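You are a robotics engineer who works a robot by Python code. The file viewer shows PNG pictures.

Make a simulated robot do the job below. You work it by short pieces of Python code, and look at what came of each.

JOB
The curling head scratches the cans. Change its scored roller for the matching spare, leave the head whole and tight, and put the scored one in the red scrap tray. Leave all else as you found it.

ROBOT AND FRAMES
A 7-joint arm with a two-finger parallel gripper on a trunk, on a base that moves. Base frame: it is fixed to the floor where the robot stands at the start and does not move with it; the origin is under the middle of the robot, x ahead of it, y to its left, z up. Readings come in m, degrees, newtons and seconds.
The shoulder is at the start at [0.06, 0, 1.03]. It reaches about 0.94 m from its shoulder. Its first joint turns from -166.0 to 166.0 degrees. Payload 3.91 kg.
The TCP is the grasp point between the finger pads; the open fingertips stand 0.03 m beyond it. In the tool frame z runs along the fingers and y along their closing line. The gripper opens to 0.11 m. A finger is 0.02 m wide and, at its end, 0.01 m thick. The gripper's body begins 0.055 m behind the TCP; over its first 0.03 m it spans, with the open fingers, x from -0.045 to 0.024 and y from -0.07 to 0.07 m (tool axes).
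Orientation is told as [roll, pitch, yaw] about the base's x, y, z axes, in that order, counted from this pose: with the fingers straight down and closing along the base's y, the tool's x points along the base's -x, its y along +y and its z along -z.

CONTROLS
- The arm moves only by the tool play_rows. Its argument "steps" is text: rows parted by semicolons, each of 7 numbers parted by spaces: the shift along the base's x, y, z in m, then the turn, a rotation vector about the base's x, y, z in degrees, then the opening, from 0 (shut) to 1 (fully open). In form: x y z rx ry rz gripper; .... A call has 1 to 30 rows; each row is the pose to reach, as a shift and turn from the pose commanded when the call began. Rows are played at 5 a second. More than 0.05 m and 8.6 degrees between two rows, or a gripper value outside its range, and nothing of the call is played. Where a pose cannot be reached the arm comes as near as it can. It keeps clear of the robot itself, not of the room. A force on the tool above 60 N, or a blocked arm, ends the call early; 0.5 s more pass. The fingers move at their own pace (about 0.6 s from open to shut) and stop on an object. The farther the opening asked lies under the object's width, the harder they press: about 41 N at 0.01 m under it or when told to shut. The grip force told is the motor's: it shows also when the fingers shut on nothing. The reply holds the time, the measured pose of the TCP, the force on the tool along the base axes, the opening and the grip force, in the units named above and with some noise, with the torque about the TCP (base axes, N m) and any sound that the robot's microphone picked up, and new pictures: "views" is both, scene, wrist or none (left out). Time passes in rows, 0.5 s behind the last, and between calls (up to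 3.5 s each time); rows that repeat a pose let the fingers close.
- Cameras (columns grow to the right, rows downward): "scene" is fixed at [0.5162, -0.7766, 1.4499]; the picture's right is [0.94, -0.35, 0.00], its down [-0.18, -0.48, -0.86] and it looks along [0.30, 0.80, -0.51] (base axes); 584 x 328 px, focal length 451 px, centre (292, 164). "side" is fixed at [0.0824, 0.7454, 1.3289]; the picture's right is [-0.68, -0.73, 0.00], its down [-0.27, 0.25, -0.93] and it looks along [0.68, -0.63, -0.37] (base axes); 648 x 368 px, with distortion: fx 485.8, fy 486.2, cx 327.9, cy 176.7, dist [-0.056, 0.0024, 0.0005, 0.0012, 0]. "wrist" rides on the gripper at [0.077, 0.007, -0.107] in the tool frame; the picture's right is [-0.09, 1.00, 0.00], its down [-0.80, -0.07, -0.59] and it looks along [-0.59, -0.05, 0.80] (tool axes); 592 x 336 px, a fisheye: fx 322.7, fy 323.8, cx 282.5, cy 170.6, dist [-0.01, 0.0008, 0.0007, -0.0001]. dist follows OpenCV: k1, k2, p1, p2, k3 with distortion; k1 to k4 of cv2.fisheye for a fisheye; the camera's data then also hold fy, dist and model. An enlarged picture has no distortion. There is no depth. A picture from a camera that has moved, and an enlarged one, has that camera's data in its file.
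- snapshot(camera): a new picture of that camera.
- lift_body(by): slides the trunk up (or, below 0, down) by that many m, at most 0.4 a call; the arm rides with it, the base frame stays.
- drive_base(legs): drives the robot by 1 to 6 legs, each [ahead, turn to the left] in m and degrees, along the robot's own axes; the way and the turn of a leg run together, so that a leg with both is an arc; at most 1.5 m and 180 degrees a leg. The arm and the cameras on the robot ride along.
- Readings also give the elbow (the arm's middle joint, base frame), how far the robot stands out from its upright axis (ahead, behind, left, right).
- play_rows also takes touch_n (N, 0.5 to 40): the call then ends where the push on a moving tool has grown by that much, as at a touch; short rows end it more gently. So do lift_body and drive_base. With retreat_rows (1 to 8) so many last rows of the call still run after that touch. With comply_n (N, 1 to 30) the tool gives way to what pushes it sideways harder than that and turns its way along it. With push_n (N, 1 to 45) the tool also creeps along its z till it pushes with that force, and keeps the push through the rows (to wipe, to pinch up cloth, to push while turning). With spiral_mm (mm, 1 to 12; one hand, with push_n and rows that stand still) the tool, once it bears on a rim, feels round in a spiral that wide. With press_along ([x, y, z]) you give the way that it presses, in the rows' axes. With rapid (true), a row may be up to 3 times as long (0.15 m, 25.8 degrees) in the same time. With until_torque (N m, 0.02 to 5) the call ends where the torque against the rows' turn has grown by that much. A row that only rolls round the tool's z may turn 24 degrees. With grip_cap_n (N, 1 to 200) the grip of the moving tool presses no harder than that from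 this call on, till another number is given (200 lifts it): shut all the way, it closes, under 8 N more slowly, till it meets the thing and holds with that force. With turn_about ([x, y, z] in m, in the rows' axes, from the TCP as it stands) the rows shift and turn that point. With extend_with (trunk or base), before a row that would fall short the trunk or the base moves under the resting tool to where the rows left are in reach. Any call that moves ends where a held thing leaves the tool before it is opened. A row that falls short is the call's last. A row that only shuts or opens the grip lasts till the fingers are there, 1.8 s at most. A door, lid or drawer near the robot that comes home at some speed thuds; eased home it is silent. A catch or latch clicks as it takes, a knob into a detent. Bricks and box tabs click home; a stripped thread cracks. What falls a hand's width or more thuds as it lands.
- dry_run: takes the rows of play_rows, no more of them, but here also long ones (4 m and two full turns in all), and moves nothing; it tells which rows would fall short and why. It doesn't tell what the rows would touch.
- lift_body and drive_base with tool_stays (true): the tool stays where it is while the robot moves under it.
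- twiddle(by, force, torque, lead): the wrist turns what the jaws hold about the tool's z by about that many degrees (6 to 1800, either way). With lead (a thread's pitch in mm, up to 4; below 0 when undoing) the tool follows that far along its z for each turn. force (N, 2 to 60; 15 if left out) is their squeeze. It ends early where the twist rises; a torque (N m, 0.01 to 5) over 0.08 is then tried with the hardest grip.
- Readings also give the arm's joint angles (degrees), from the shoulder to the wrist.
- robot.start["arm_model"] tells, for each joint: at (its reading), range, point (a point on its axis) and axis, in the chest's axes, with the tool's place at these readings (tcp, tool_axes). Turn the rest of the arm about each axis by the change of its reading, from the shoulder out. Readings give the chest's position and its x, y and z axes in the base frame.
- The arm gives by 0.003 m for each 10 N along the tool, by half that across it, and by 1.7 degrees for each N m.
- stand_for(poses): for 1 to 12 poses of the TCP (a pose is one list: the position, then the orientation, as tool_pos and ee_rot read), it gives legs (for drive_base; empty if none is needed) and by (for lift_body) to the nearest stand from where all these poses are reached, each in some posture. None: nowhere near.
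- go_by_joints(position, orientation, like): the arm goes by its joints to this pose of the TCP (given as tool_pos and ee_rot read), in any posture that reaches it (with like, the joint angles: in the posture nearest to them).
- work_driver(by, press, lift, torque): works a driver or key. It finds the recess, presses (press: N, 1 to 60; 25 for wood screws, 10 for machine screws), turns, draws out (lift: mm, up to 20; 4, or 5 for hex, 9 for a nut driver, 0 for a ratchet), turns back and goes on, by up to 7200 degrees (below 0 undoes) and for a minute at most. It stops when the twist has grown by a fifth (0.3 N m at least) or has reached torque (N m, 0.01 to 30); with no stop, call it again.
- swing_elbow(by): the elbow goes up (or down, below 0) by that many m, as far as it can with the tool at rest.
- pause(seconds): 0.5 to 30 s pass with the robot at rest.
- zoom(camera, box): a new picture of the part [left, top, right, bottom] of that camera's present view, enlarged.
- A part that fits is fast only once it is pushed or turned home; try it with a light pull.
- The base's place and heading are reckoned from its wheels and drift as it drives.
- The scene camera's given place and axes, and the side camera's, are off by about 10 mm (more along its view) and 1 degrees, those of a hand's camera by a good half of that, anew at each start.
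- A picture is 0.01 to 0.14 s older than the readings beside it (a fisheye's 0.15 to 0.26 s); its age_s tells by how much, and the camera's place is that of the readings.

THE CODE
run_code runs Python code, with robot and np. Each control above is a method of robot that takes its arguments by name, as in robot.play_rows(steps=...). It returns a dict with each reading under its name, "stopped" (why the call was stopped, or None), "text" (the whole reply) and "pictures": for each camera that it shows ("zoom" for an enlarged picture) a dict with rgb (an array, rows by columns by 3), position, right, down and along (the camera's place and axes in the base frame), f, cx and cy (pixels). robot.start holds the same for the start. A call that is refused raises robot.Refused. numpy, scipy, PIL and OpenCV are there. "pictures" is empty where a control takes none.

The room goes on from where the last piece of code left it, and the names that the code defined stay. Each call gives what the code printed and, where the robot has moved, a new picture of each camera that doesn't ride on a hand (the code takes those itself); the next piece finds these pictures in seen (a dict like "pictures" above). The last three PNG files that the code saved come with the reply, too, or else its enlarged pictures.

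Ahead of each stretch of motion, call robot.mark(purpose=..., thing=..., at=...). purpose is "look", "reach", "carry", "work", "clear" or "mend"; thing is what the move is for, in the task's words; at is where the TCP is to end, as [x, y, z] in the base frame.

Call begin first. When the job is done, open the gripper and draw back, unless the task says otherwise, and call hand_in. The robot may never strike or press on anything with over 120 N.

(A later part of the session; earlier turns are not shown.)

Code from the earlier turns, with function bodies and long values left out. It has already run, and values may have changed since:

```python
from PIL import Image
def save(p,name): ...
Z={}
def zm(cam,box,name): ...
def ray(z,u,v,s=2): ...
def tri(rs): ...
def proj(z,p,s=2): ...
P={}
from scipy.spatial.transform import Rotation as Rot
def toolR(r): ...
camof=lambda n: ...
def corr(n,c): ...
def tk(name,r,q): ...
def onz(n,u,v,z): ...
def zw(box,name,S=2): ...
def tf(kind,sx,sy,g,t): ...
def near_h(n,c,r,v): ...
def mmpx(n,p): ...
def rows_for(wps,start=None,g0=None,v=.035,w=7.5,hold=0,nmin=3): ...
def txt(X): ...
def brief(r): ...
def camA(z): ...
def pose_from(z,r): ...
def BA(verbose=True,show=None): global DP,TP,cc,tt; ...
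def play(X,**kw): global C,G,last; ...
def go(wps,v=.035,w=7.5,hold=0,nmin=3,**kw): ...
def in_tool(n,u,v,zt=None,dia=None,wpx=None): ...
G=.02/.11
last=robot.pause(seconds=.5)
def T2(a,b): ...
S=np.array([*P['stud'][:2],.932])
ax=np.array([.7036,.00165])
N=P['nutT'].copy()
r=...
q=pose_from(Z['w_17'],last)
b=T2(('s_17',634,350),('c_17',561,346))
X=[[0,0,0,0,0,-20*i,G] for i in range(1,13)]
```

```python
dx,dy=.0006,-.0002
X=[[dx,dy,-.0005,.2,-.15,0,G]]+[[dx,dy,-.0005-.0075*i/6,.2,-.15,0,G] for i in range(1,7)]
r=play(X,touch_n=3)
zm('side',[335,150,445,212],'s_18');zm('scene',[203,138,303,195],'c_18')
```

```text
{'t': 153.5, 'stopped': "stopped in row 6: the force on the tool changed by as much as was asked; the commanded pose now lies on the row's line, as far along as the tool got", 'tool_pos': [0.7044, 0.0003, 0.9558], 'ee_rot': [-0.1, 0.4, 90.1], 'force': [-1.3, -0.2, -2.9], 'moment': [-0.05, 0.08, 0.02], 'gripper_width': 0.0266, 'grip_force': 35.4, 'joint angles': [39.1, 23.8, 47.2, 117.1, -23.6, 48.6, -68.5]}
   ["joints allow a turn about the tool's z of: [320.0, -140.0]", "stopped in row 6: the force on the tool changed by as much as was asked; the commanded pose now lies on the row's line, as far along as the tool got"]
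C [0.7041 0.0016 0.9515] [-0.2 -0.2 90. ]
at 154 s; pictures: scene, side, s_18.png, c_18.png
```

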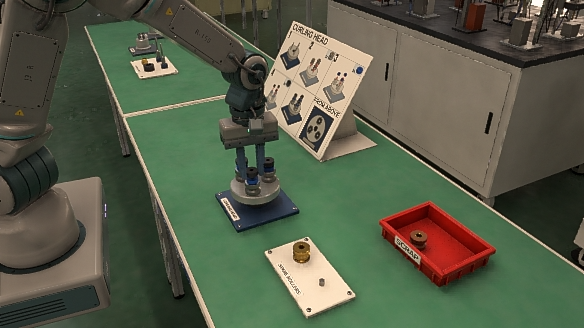

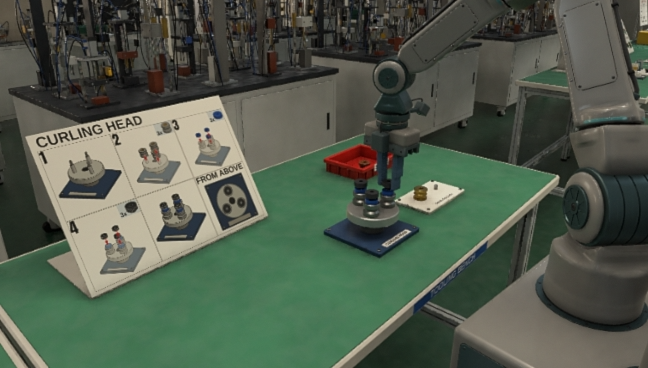

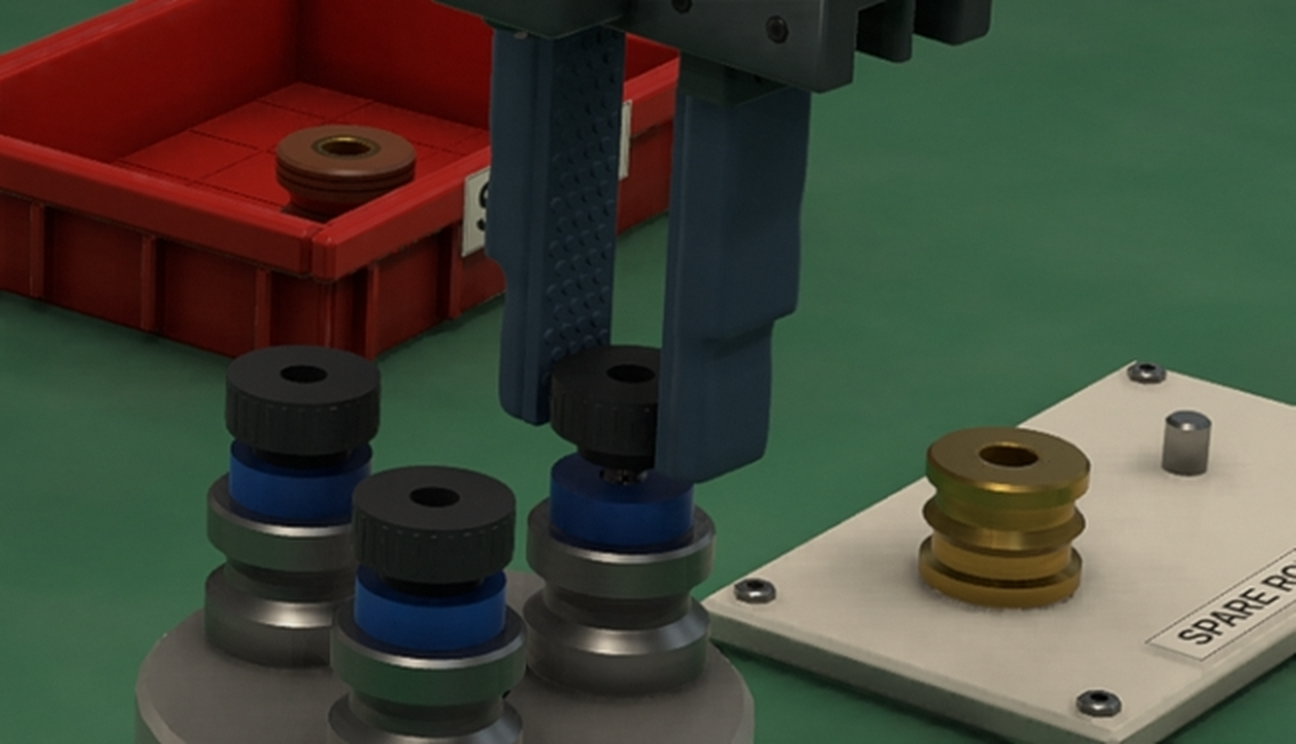

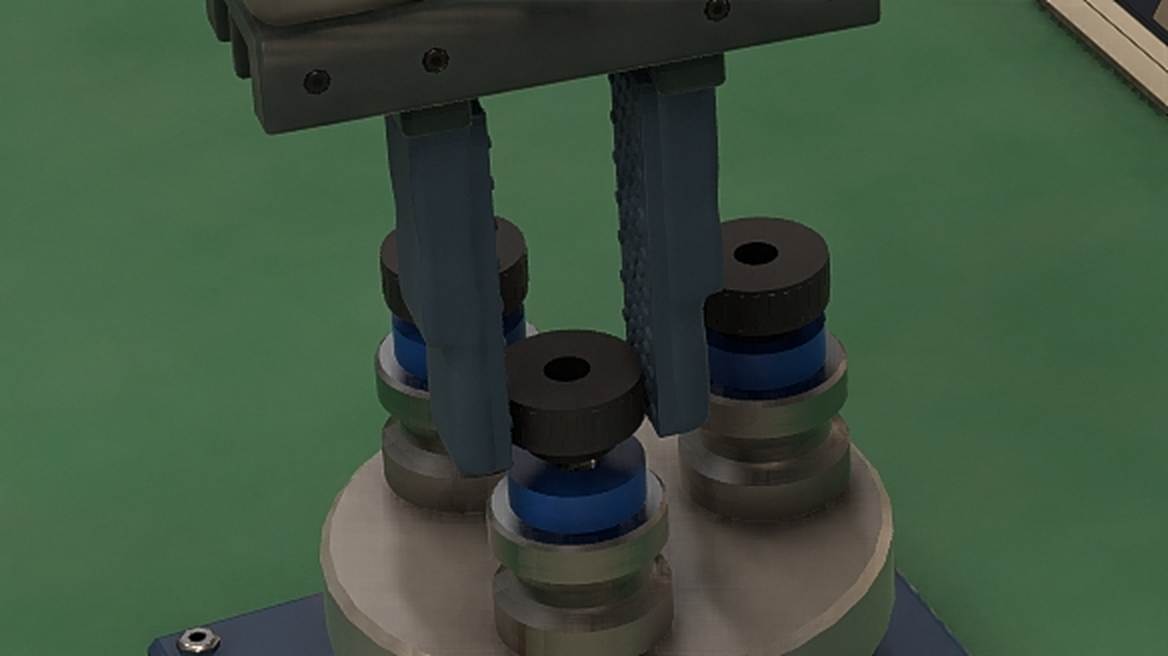

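```python
print(T2(('s_18',630,373),('c_18',566,369)))
robot.mark(purpose='work',thing='nut',at=[S[0],S[1],.9535])
X=[[0,0,0,0,0,-18*i,G] for i in range(1,11)]
r=play(X,push_n=4,until_torque=.3)
zm('side',[335,150,445,212],'s_19');zm('scene',[203,138,303,195],'c_19')
```

```text
[0.70357506 0.00174424 0.93671725]
{'t': 156.0, 'stopped': None, 'tool_pos': [0.7041, 0.0024, 0.9557], 'ee_rot': [-0.4, 0.0, -90.0], 'force': [-2.0, 2.9, 1.5], 'moment': [0.16, -0.11, 0.04], 'gripper_width': 0.0265, 'grip_force': 35.0, 'joint angles': [4.8, 18.0, 5.6, 116.7, -2.3, 45.8, 92.2]}
   ["joints allow a turn about the tool's z of: [140.0, -320.0]"]
C [0.7041 0.0016 0.9515] [ -0.2  -0.2 -90. ]
at 156 s; pictures: scene, side, s_19.png, c_19.png
```

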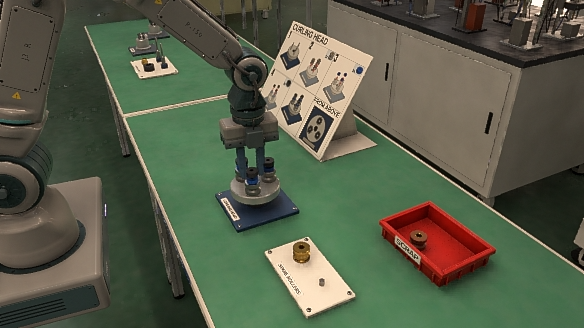

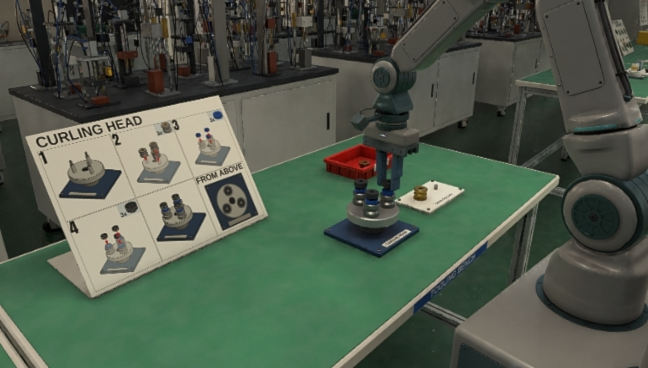

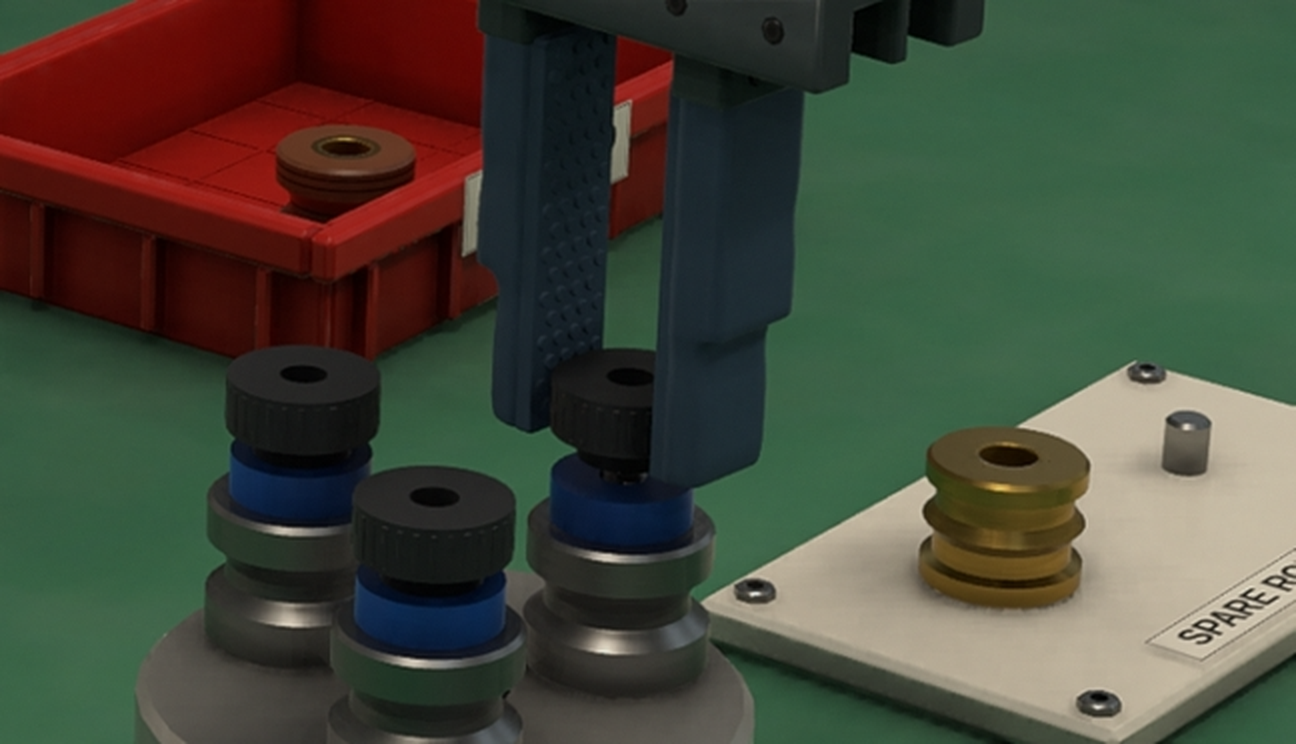

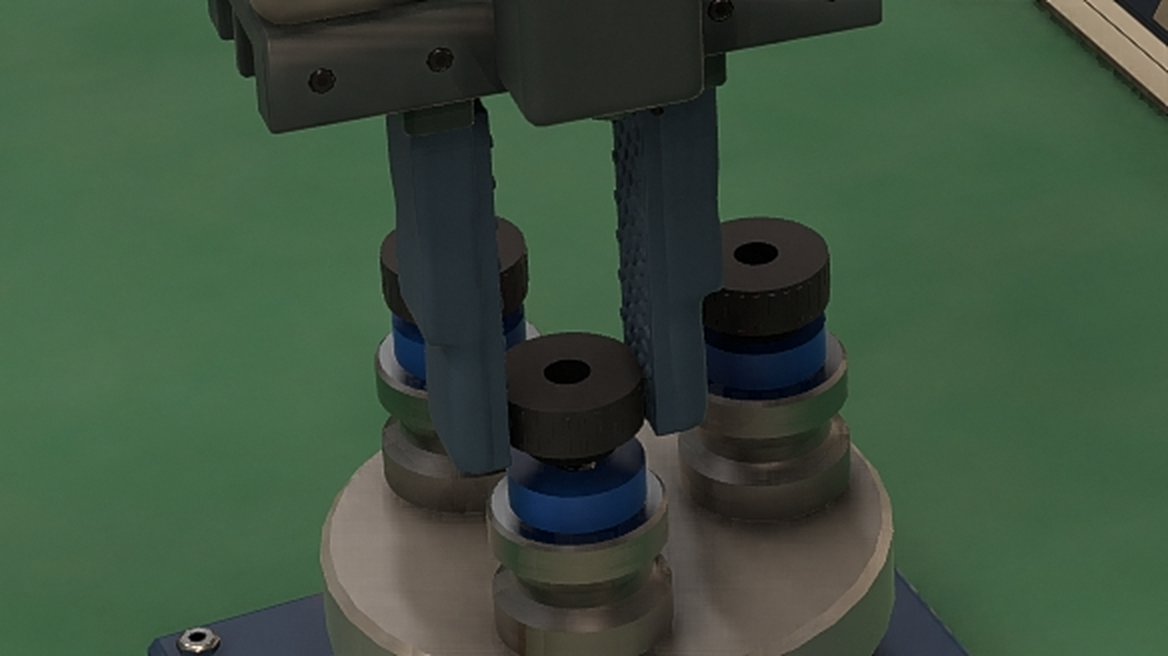

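```python
robot.mark(purpose='work',thing='nut',at=[S[0],S[1],.9495])
r=robot.twiddle(by=1500,force=20,torque=.8,lead=1.25);last=r;brief(r)
zm('side',[318,175,428,237],'s_20');zm('scene',[208,150,304,204],'c_20');zw([200,90,380,250],'w_20');q=pose_from(Z['w_20'],last);print(q['tool_pos'],q['ee_rot'])
```

```text
{'t': 223.0, 'stopped': None, 'tool_pos': [0.7044, -0.0003, 0.9505], 'ee_rot': [-0.9, -0.8, 149.1], 'force': [0.1, -0.3, 0.7], 'moment': [0.02, 0.01, 0.0], 'gripper_width': 0.0416, 'grip_force': 0.1, 'joint angles': [-52.5, 36.2, -68.9, 117.1, 42.4, 57.1, 172.3]}
   ['mean force: [0.06, 0.65, 0.27]', 'fingers rolled: 1200.0', 'strokes: 8']
[0.70408949 0.00141022 0.94951272] [ -0.83843906  -0.95544718 149.00162008]
at 223 s; pictures: scene, side, s_20.png, c_20.png, w_20.png
```

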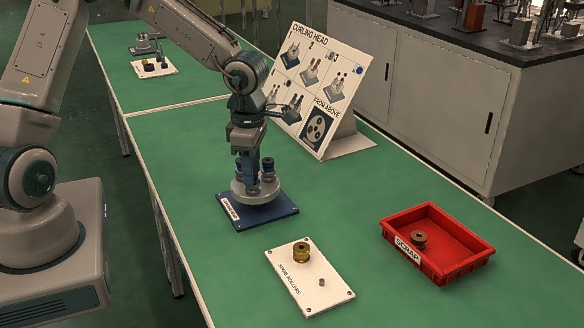

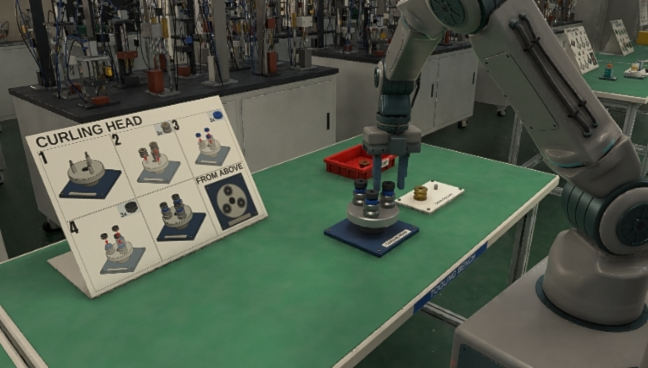

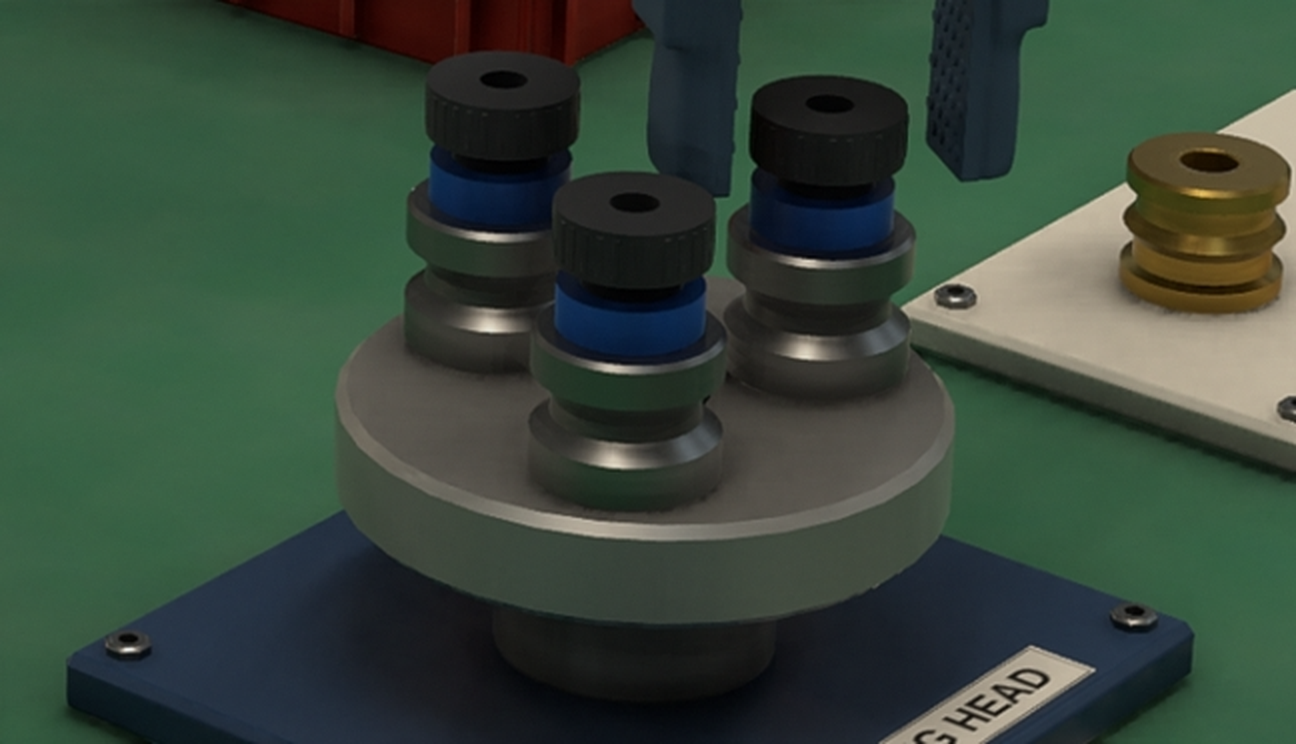

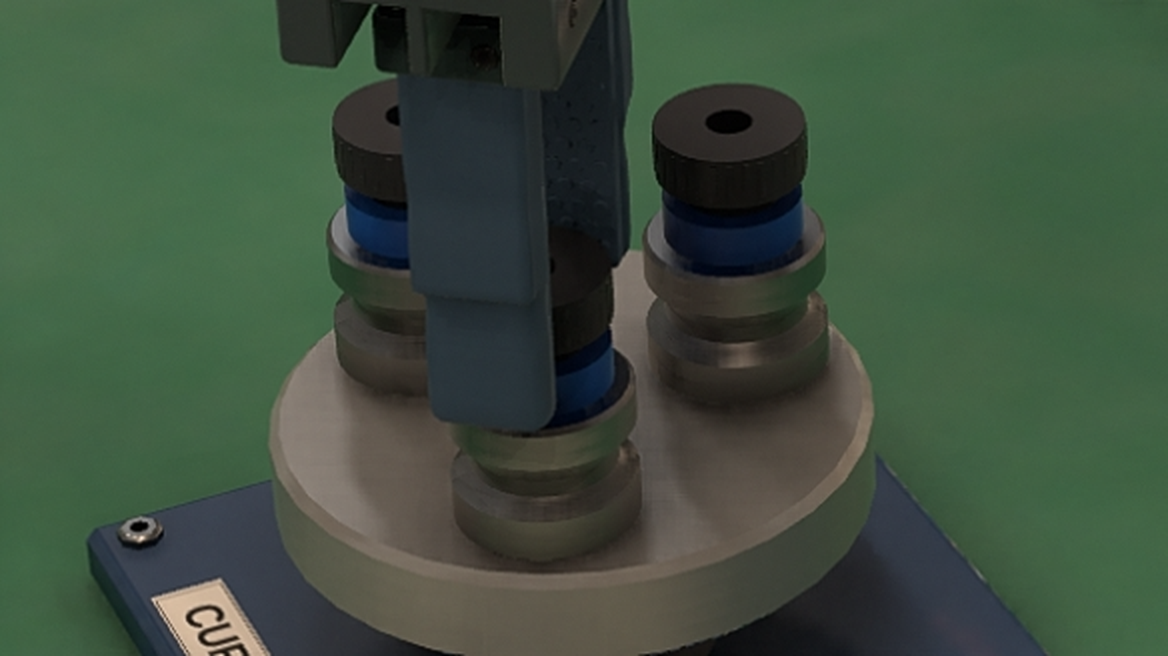

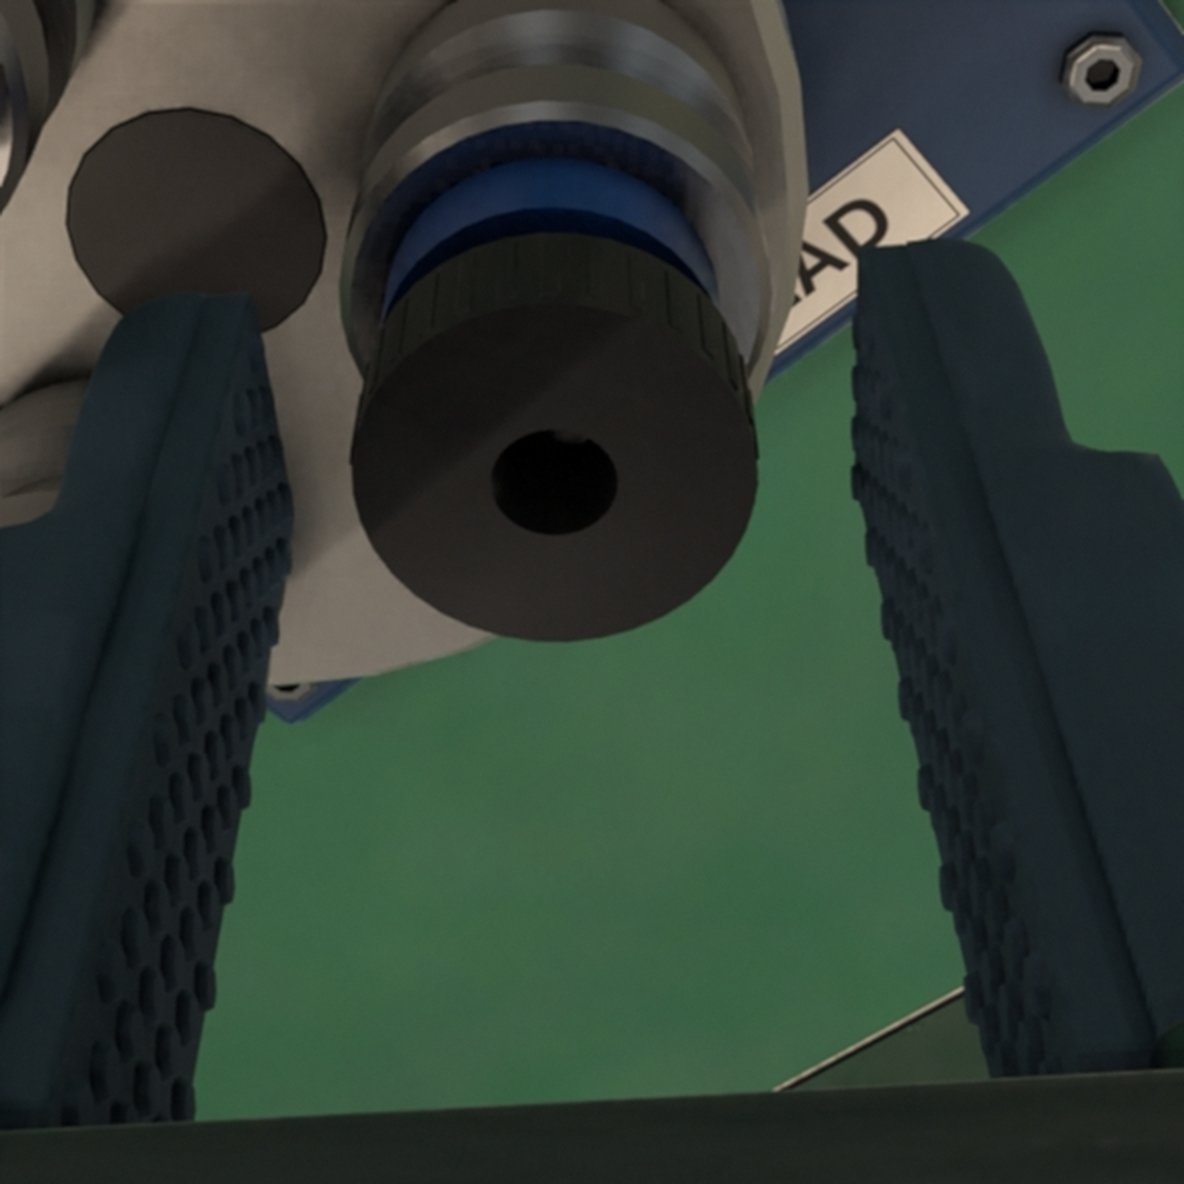

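```python
nt=in_tool('w_20',555,482,zt=.0173);d=toolR(q)@nt;print(nt,d);d[2]=0
Rq=Rot.from_euler('xyz',q['ee_rot'],degrees=True)
X=[]
for a in [4,20,42,64,86,106,121]:
    rv=(Rot.from_euler('z',q['ee_rot'][2]+a,degrees=True)*Rq.inv()).as_rotvec(degrees=True)
    X.append([*d,*rv,.038/.11])
print(robot.dry_run(steps=txt(X))['text'])
r=play(X)
r=robot.twiddle(by=300,force=20,torque=.8,lead=1.25);last=r;brief(r)
zm('side',[318,175,428,237],'s_21');zm('scene',[208,150,304,204],'c_21');zw([200,90,380,250],'w_21');q=pose_from(Z['w_21'],last);print(q['tool_pos'],q['ee_rot'])
```

```text
[-0.00022679 -0.00072754  0.0173    ] [ 0.00006356  0.00110581 -0.01728132]
every row is in reach
{'t': 224.9, 'stopped': None, 'tool_pos': [0.7039, 0.0025, 0.9515], 'ee_rot': [0.3, 0.1, -89.7], 'force': [-0.4, -0.6, -0.4], 'moment': [-0.04, 0.07, 0.04], 'gripper_width': 0.0375, 'grip_force': 0.0, 'joint angles': [-35.7, 22.8, -42.7, 117.4, 21.2, 47.1, 70.4]}
   ["joints allow a turn about the tool's z of: [140.0, -320.0]"]
C [0.7042 0.0027 0.9515] [ 0.2 -1.4 31. ]
{'t': 241.8, 'stopped': None, 'tool_pos': [0.7036, -0.0, 0.9507], 'ee_rot': [-0.2, 0.3, 150.5], 'force': [0.4, -0.3, 0.1], 'moment': [-0.03, -0.01, 0.03], 'gripper_width': 0.0422, 'grip_force': 0.0, 'joint angles': [-53.1, 35.5, -68.6, 117.5, 41.1, 55.5, 172.2]}
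   ['mean force: [-0.07, -0.1, 0.0]', 'fingers rolled: 300.0', 'strokes: 3']
[0.70258555 0.0011827  0.95079664] [ -0.08939592   0.08521937 150.58433577]
at 242 s; pictures: scene, side, s_21.png, c_21.png, w_21.png
```

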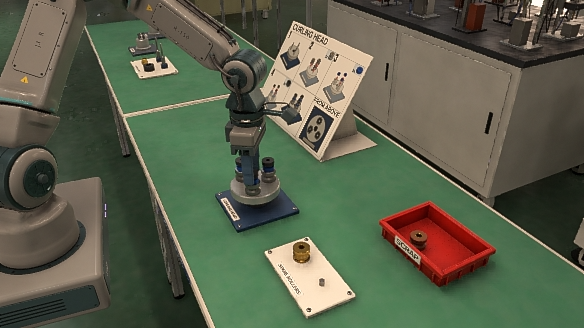

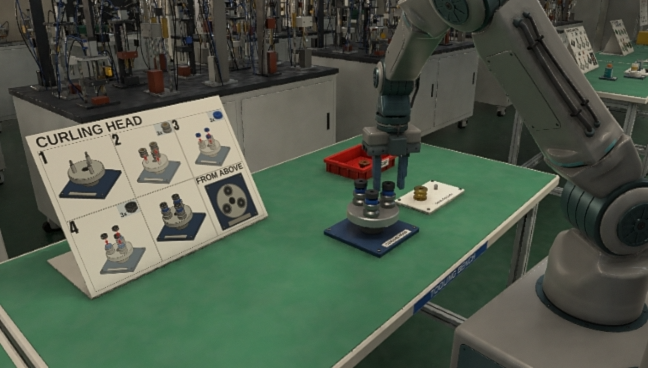

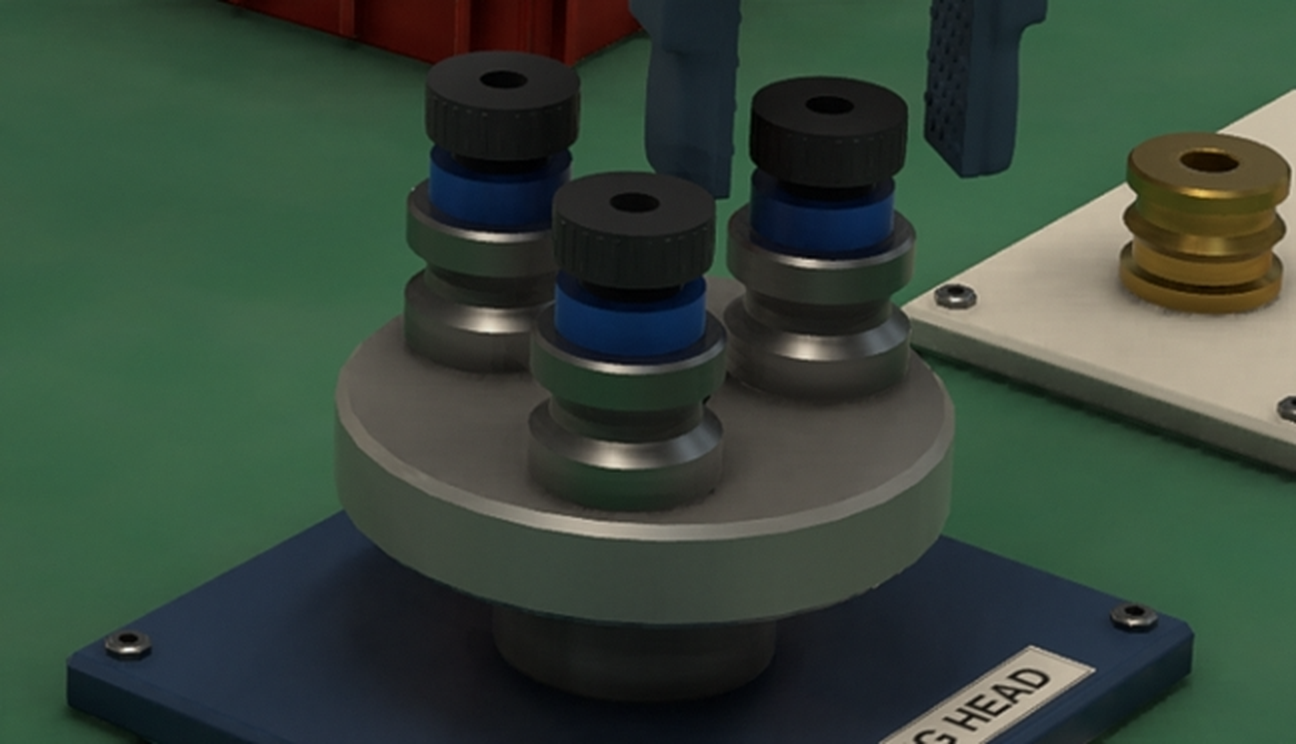

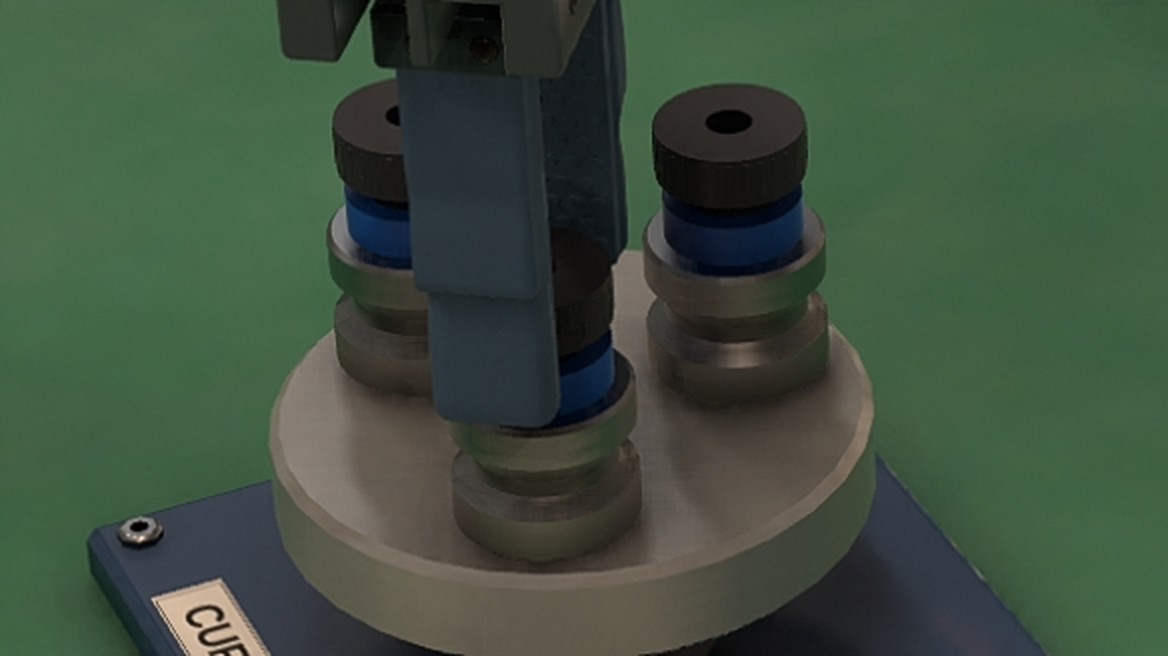

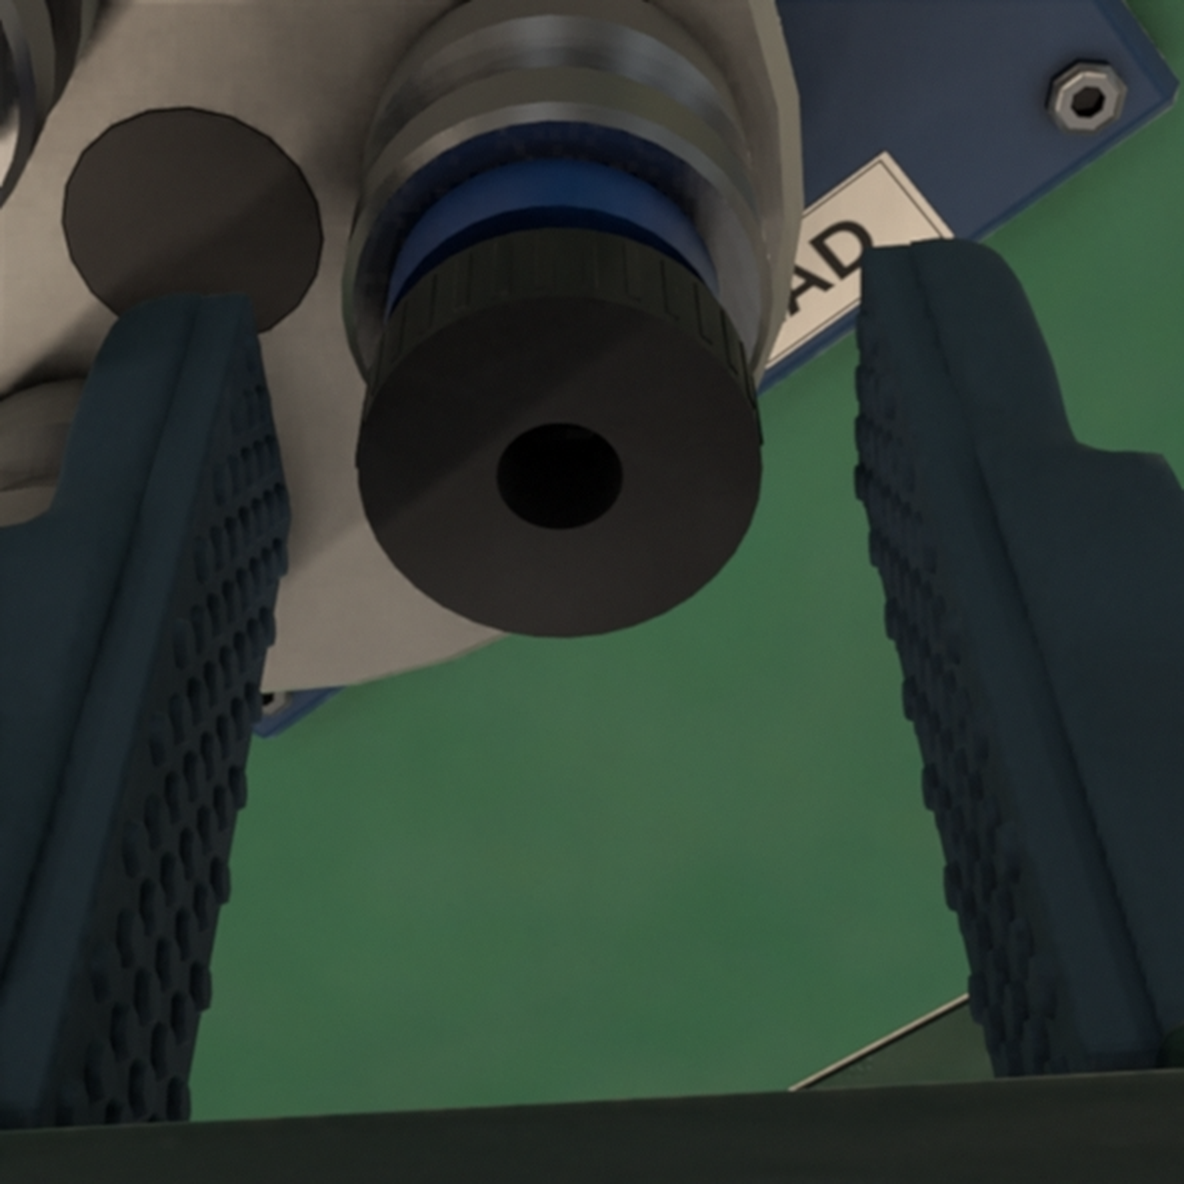

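```python
import cv2
print(last['text'])
def holec(n,u,v):
    g=Z[n]['rgb'].astype(float).mean(2);u0,v0=int(u/2),int(v/2);p=g[v0-8:v0+9,u0-16:u0+17]
    hi=np.percentile(p,85);lo=np.percentile(p,8);w=np.clip((hi-p)/(hi-lo),0,1);w=np.clip((w-.3)/.4,0,1)
    yy,xx=np.mgrid[v0-8:v0+9,u0-16:u0+17];return (np.array([(w*xx).sum(),(w*yy).sum()])/w.sum()*2).round(2)
for n in ['s_head','s_20','s_21']: print(n,holec(n,829,104),holec(n,634,202),holec(n,503,78))
ims=[cv2.resize(np.clip(Z[n]['rgb'][25:145,350:470].astype(float)*2.2,0,255).astype(np.uint8),None,fx=4,fy=4,interpolation=cv2.INTER_CUBIC) for n in ['s_head','s_20','s_21']]
Image.fromarray(np.hstack(ims)).save('cmp.png')
```

```text
t: 241.8
tool_pos: [0.7036, -0.0, 0.9507]
ee_rot: [-0.2, 0.3, 150.5]
force: [0.4, -0.3, 0.1]
mean force: [-0.07, -0.1, 0.0]
moment: [-0.03, -0.01, 0.03]
gripper_width: 0.0422
grip_force: 0.0
joint angles: [-53.1, 35.5, -68.6, 117.5, 41.1, 55.5, 172.2]
elbow: [0.4428, 0.164, 1.3326]
trunk travel left (down, up): [-0.473, 0.137]
robot x, y, heading: [0.22, -0.0011, -0.3]
stands out: [0.576, 0.25, 0.258, 0.258]
chest position: [0.2177, 0.0002, 1.0286]
chest axes: [[1.0, 0.0006, -0.0001], [-0.0006, 1.0, -0.0001], [0.0001, 0.0001, 1.0]]
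fingers rolled: 300.0
strokes: 3
s_head [828.85 104.25] [633.68 201.87] [502.69  78.79]
s_20 [828.73 103.06] [633.62 201.86] [502.7   78.87]
s_21 [828.67 104.28] [633.56 201.8 ] [502.76  78.88]
at 242 s; pictures: cmp.png
```

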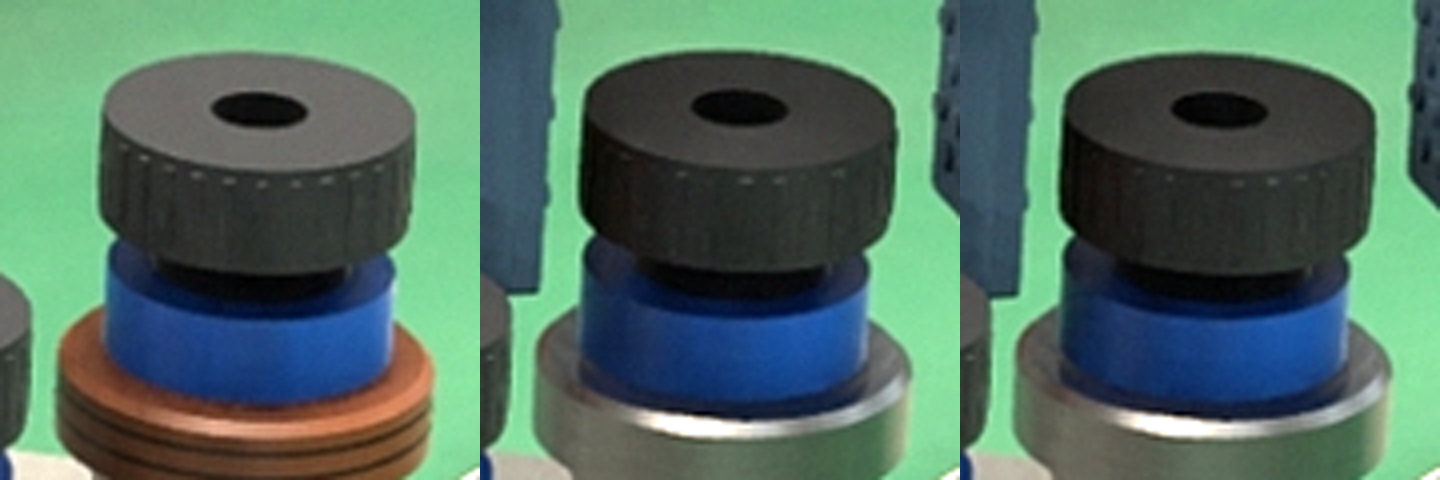

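```python
robot.mark(purpose='work',thing='nut',at=[S[0],S[1],.950])
dd=[.0002,.0003,0]
r=play([[*dd,0,0,5,.036/.11]]+[[*dd,0,0,a,.036/.11] for a in (25,47,60)]+[[*dd,0,0,60,.034/.11],[*dd,0,0,60,0]])
zm('side',[318,175,428,237],'s_22');zw([200,90,380,250],'w_22')
r=play([[0,0,0,0,0,-3*i,0] for i in range(1,11)],until_torque=.8)
zw([200,90,380,250],'w_23')
```

```text
{'t': 243.8, 'stopped': None, 'tool_pos': [0.7037, 0.0002, 0.9506], 'ee_rot': [0.0, 0.0, -149.6], 'force': [0.6, 0.3, 0.4], 'moment': [-0.08, 0.11, 0.08], 'gripper_width': 0.0267, 'grip_force': 40.9, 'joint angles': [-45.4, 27.9, -56.0, 117.4, 30.4, 50.2, 121.8]}
   ['mean force: [-0.07, -0.01, -0.03]', "joints allow a turn about the tool's z of: [80.0, -360.0]"]
C [0.7044 0.003  0.9515] [ 0.2 -1.4 91. ]
{'t': 246.5, 'stopped': None, 'tool_pos': [0.7042, 0.0015, 0.9511], 'ee_rot': [0.0, 0.1, -178.5], 'force': [0.6, 0.1, -0.4], 'moment': [0.0, -0.01, 0.6], 'gripper_width': 0.0262, 'grip_force': 40.9, 'joint angles': [-49.7, 31.6, -62.7, 117.3, 35.8, 52.8, 145.9]}
   ["joints allow a turn about the tool's z of: [50.0, -360.0]"]
C [0.7044 0.003  0.9515] [ 0.2 -1.4 61. ]
at 247 s; pictures: scene, side, s_22.png, w_22.png, w_23.png
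```

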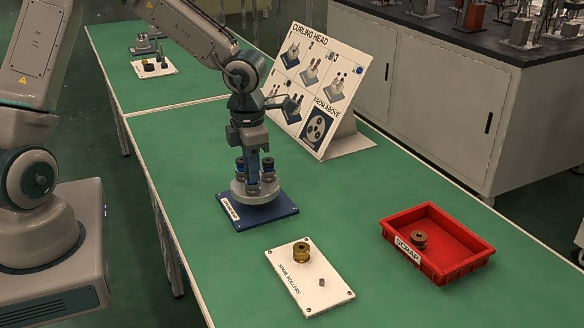

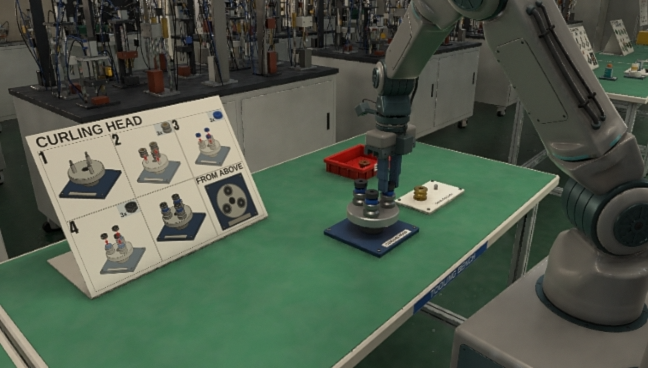

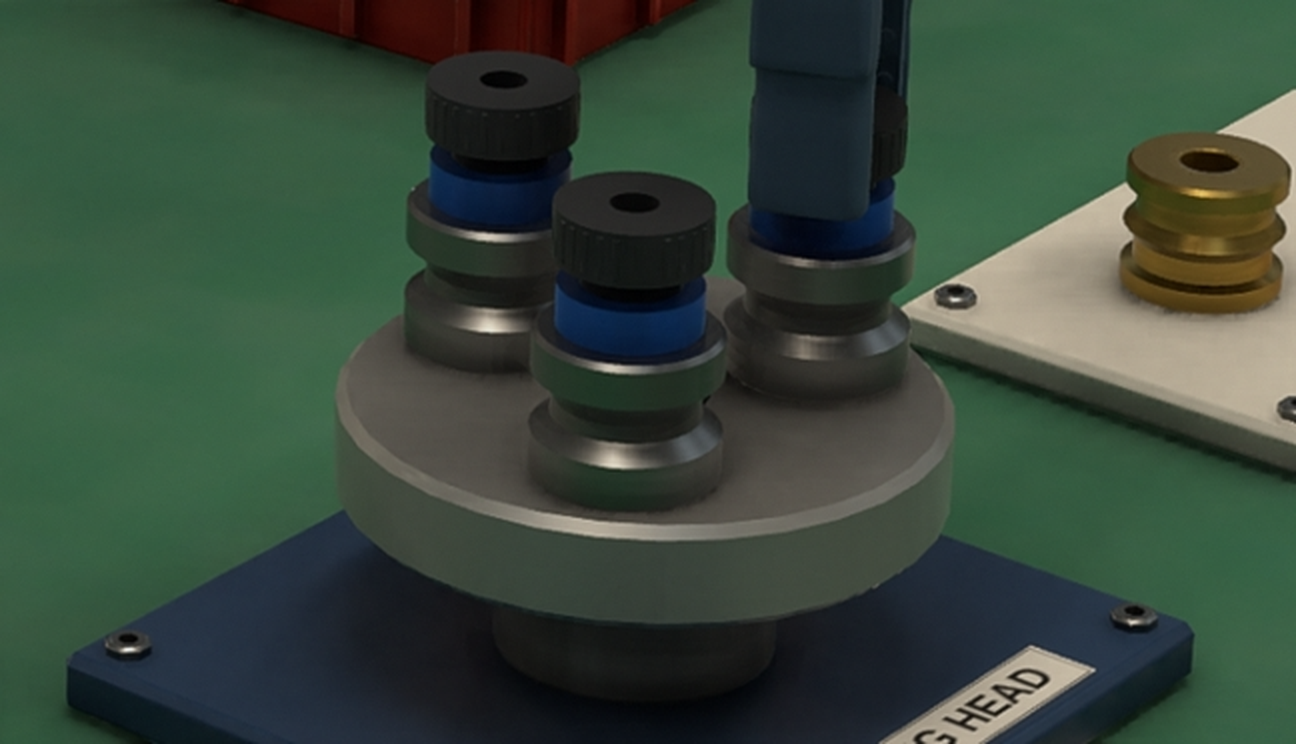

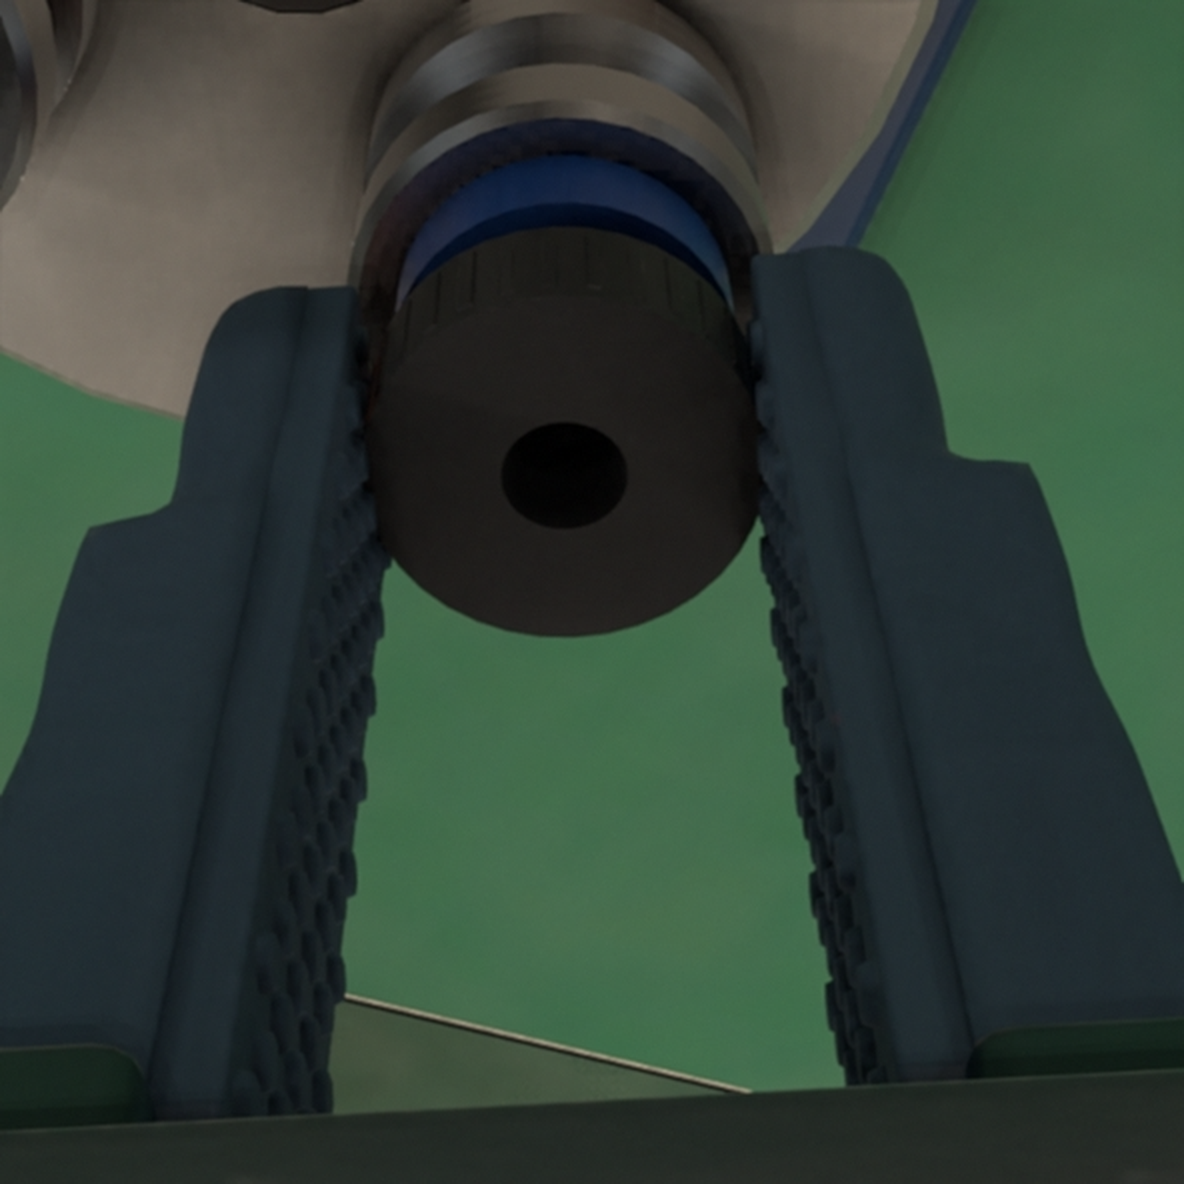

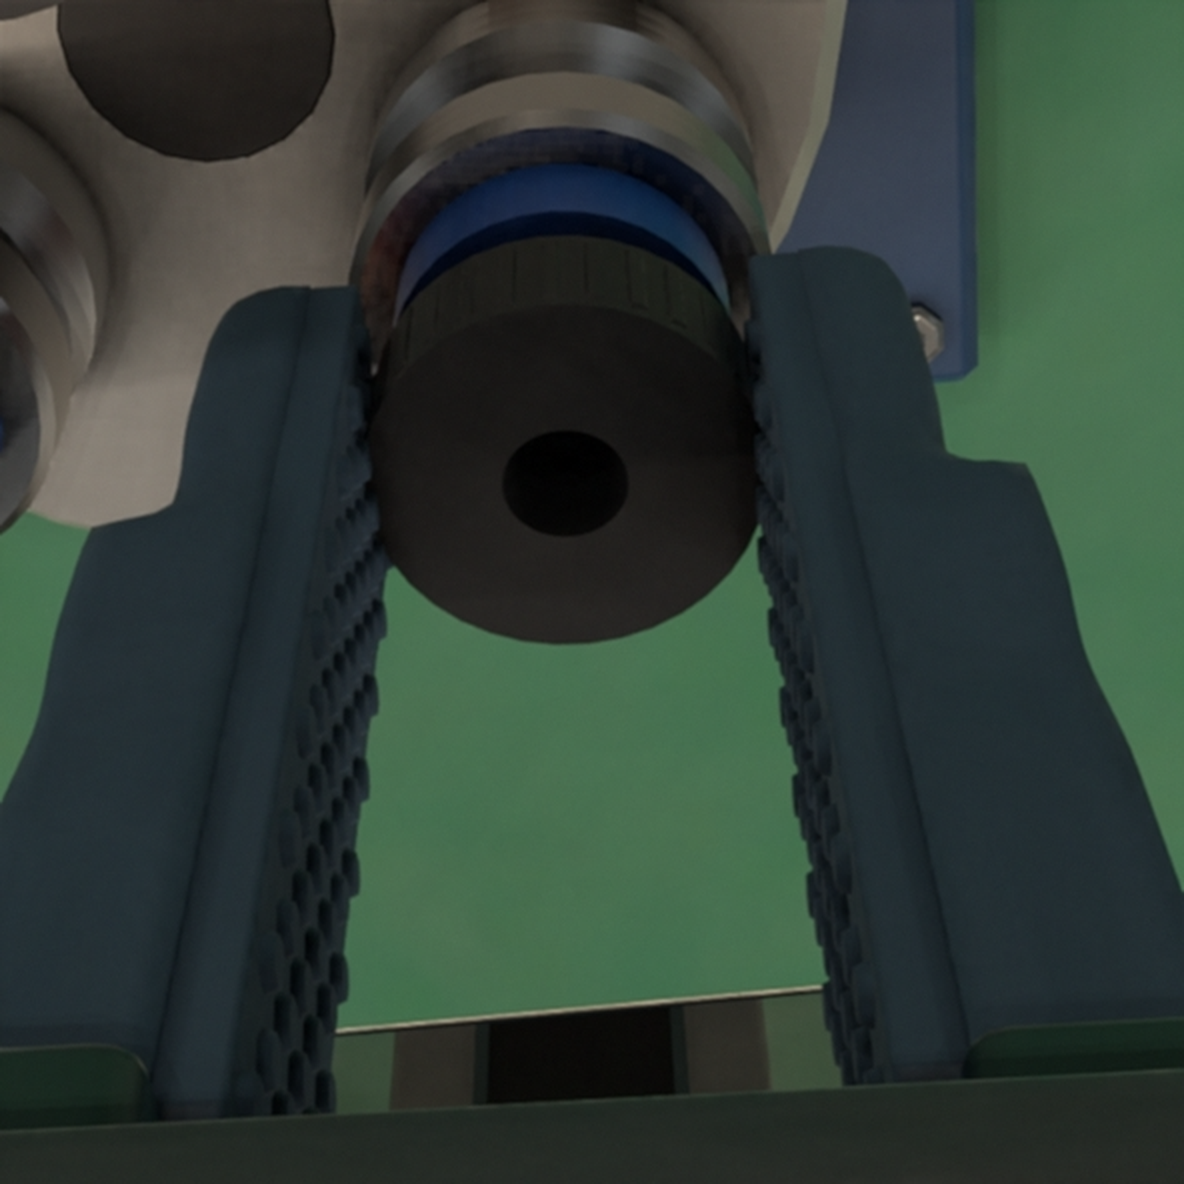

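```python
C={'tool_pos':np.array([.7037,.0015,.9505]),'ee_rot':np.array([0,0,-179.5])}
robot.mark(purpose='clear',thing='curling head',at=[.63,0,1.06])
play([[0,0,0,0,0,0,.04/.11]])
r=go([([.7037,.0015,.985],[0,0,-179.5],.045),([.63,0,1.06],[0,0,-179.5],.11)])
zm('side',[318,175,428,237],'s_24');zm('scene',[208,150,304,204],'c_24');zm('scene',[200,140,510,325],'c_all')
for n in ['s_head','s_21','s_24']: print(n,holec(n,829,104),holec(n,634,202),holec(n,503,78))
for n in ['c_head','c_24']: print(n,holec(n,531,266),holec(n,409,114),holec(n,729,121))
```

```text
{'t': 247.1, 'stopped': None, 'tool_pos': [0.7042, 0.0016, 0.951], 'ee_rot': [0.0, 0.2, -179.4], 'force': [0.0, 0.0, 0.3], 'moment': [-0.02, 0.01, 0.01], 'gripper_width': 0.0404, 'grip_force': 0.1, 'joint angles': [-49.8, 31.8, -62.9, 117.2, 36.0, 52.9, 146.8]}
   ['mean force: [0.17, -0.09, -0.01]', "joints allow a turn about the tool's z of: [50.0, -360.0]"]
C [0.7037 0.0015 0.9505] [   0.     0.  -179.5]
{'t': 248.6, 'stopped': None, 'tool_pos': [0.6315, -0.0029, 1.0604], 'ee_rot': [-0.2, 0.2, -179.7], 'force': [-0.6, 0.3, 0.5], 'moment': [0.03, 0.0, -0.02], 'gripper_width': 0.1098, 'grip_force': 0.0, 'joint angles': [-88.0, 14.7, -98.4, 121.1, 16.7, 62.0, 161.1]}
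   ["joints allow a turn about the tool's z of: [60.0, -350.0]"]
C [ 0.63 -0.    1.06] [   0.     0.  -179.5]
s_head [828.85 104.25] [633.68 201.87] [502.69  78.79]
s_21 [828.67 104.28] [633.56 201.8 ] [502.76  78.88]
s_24 [828.71 104.36] [633.61 201.84] [502.68  78.79]
c_head [530.25 266.97] [408.1  113.82] [727.9  120.95]
c_24 [530.15 267.15] [408.11 113.81] [727.93 120.96]
at 249 s; pictures: scene, side, s_24.png, c_24.png, c_all.png
```

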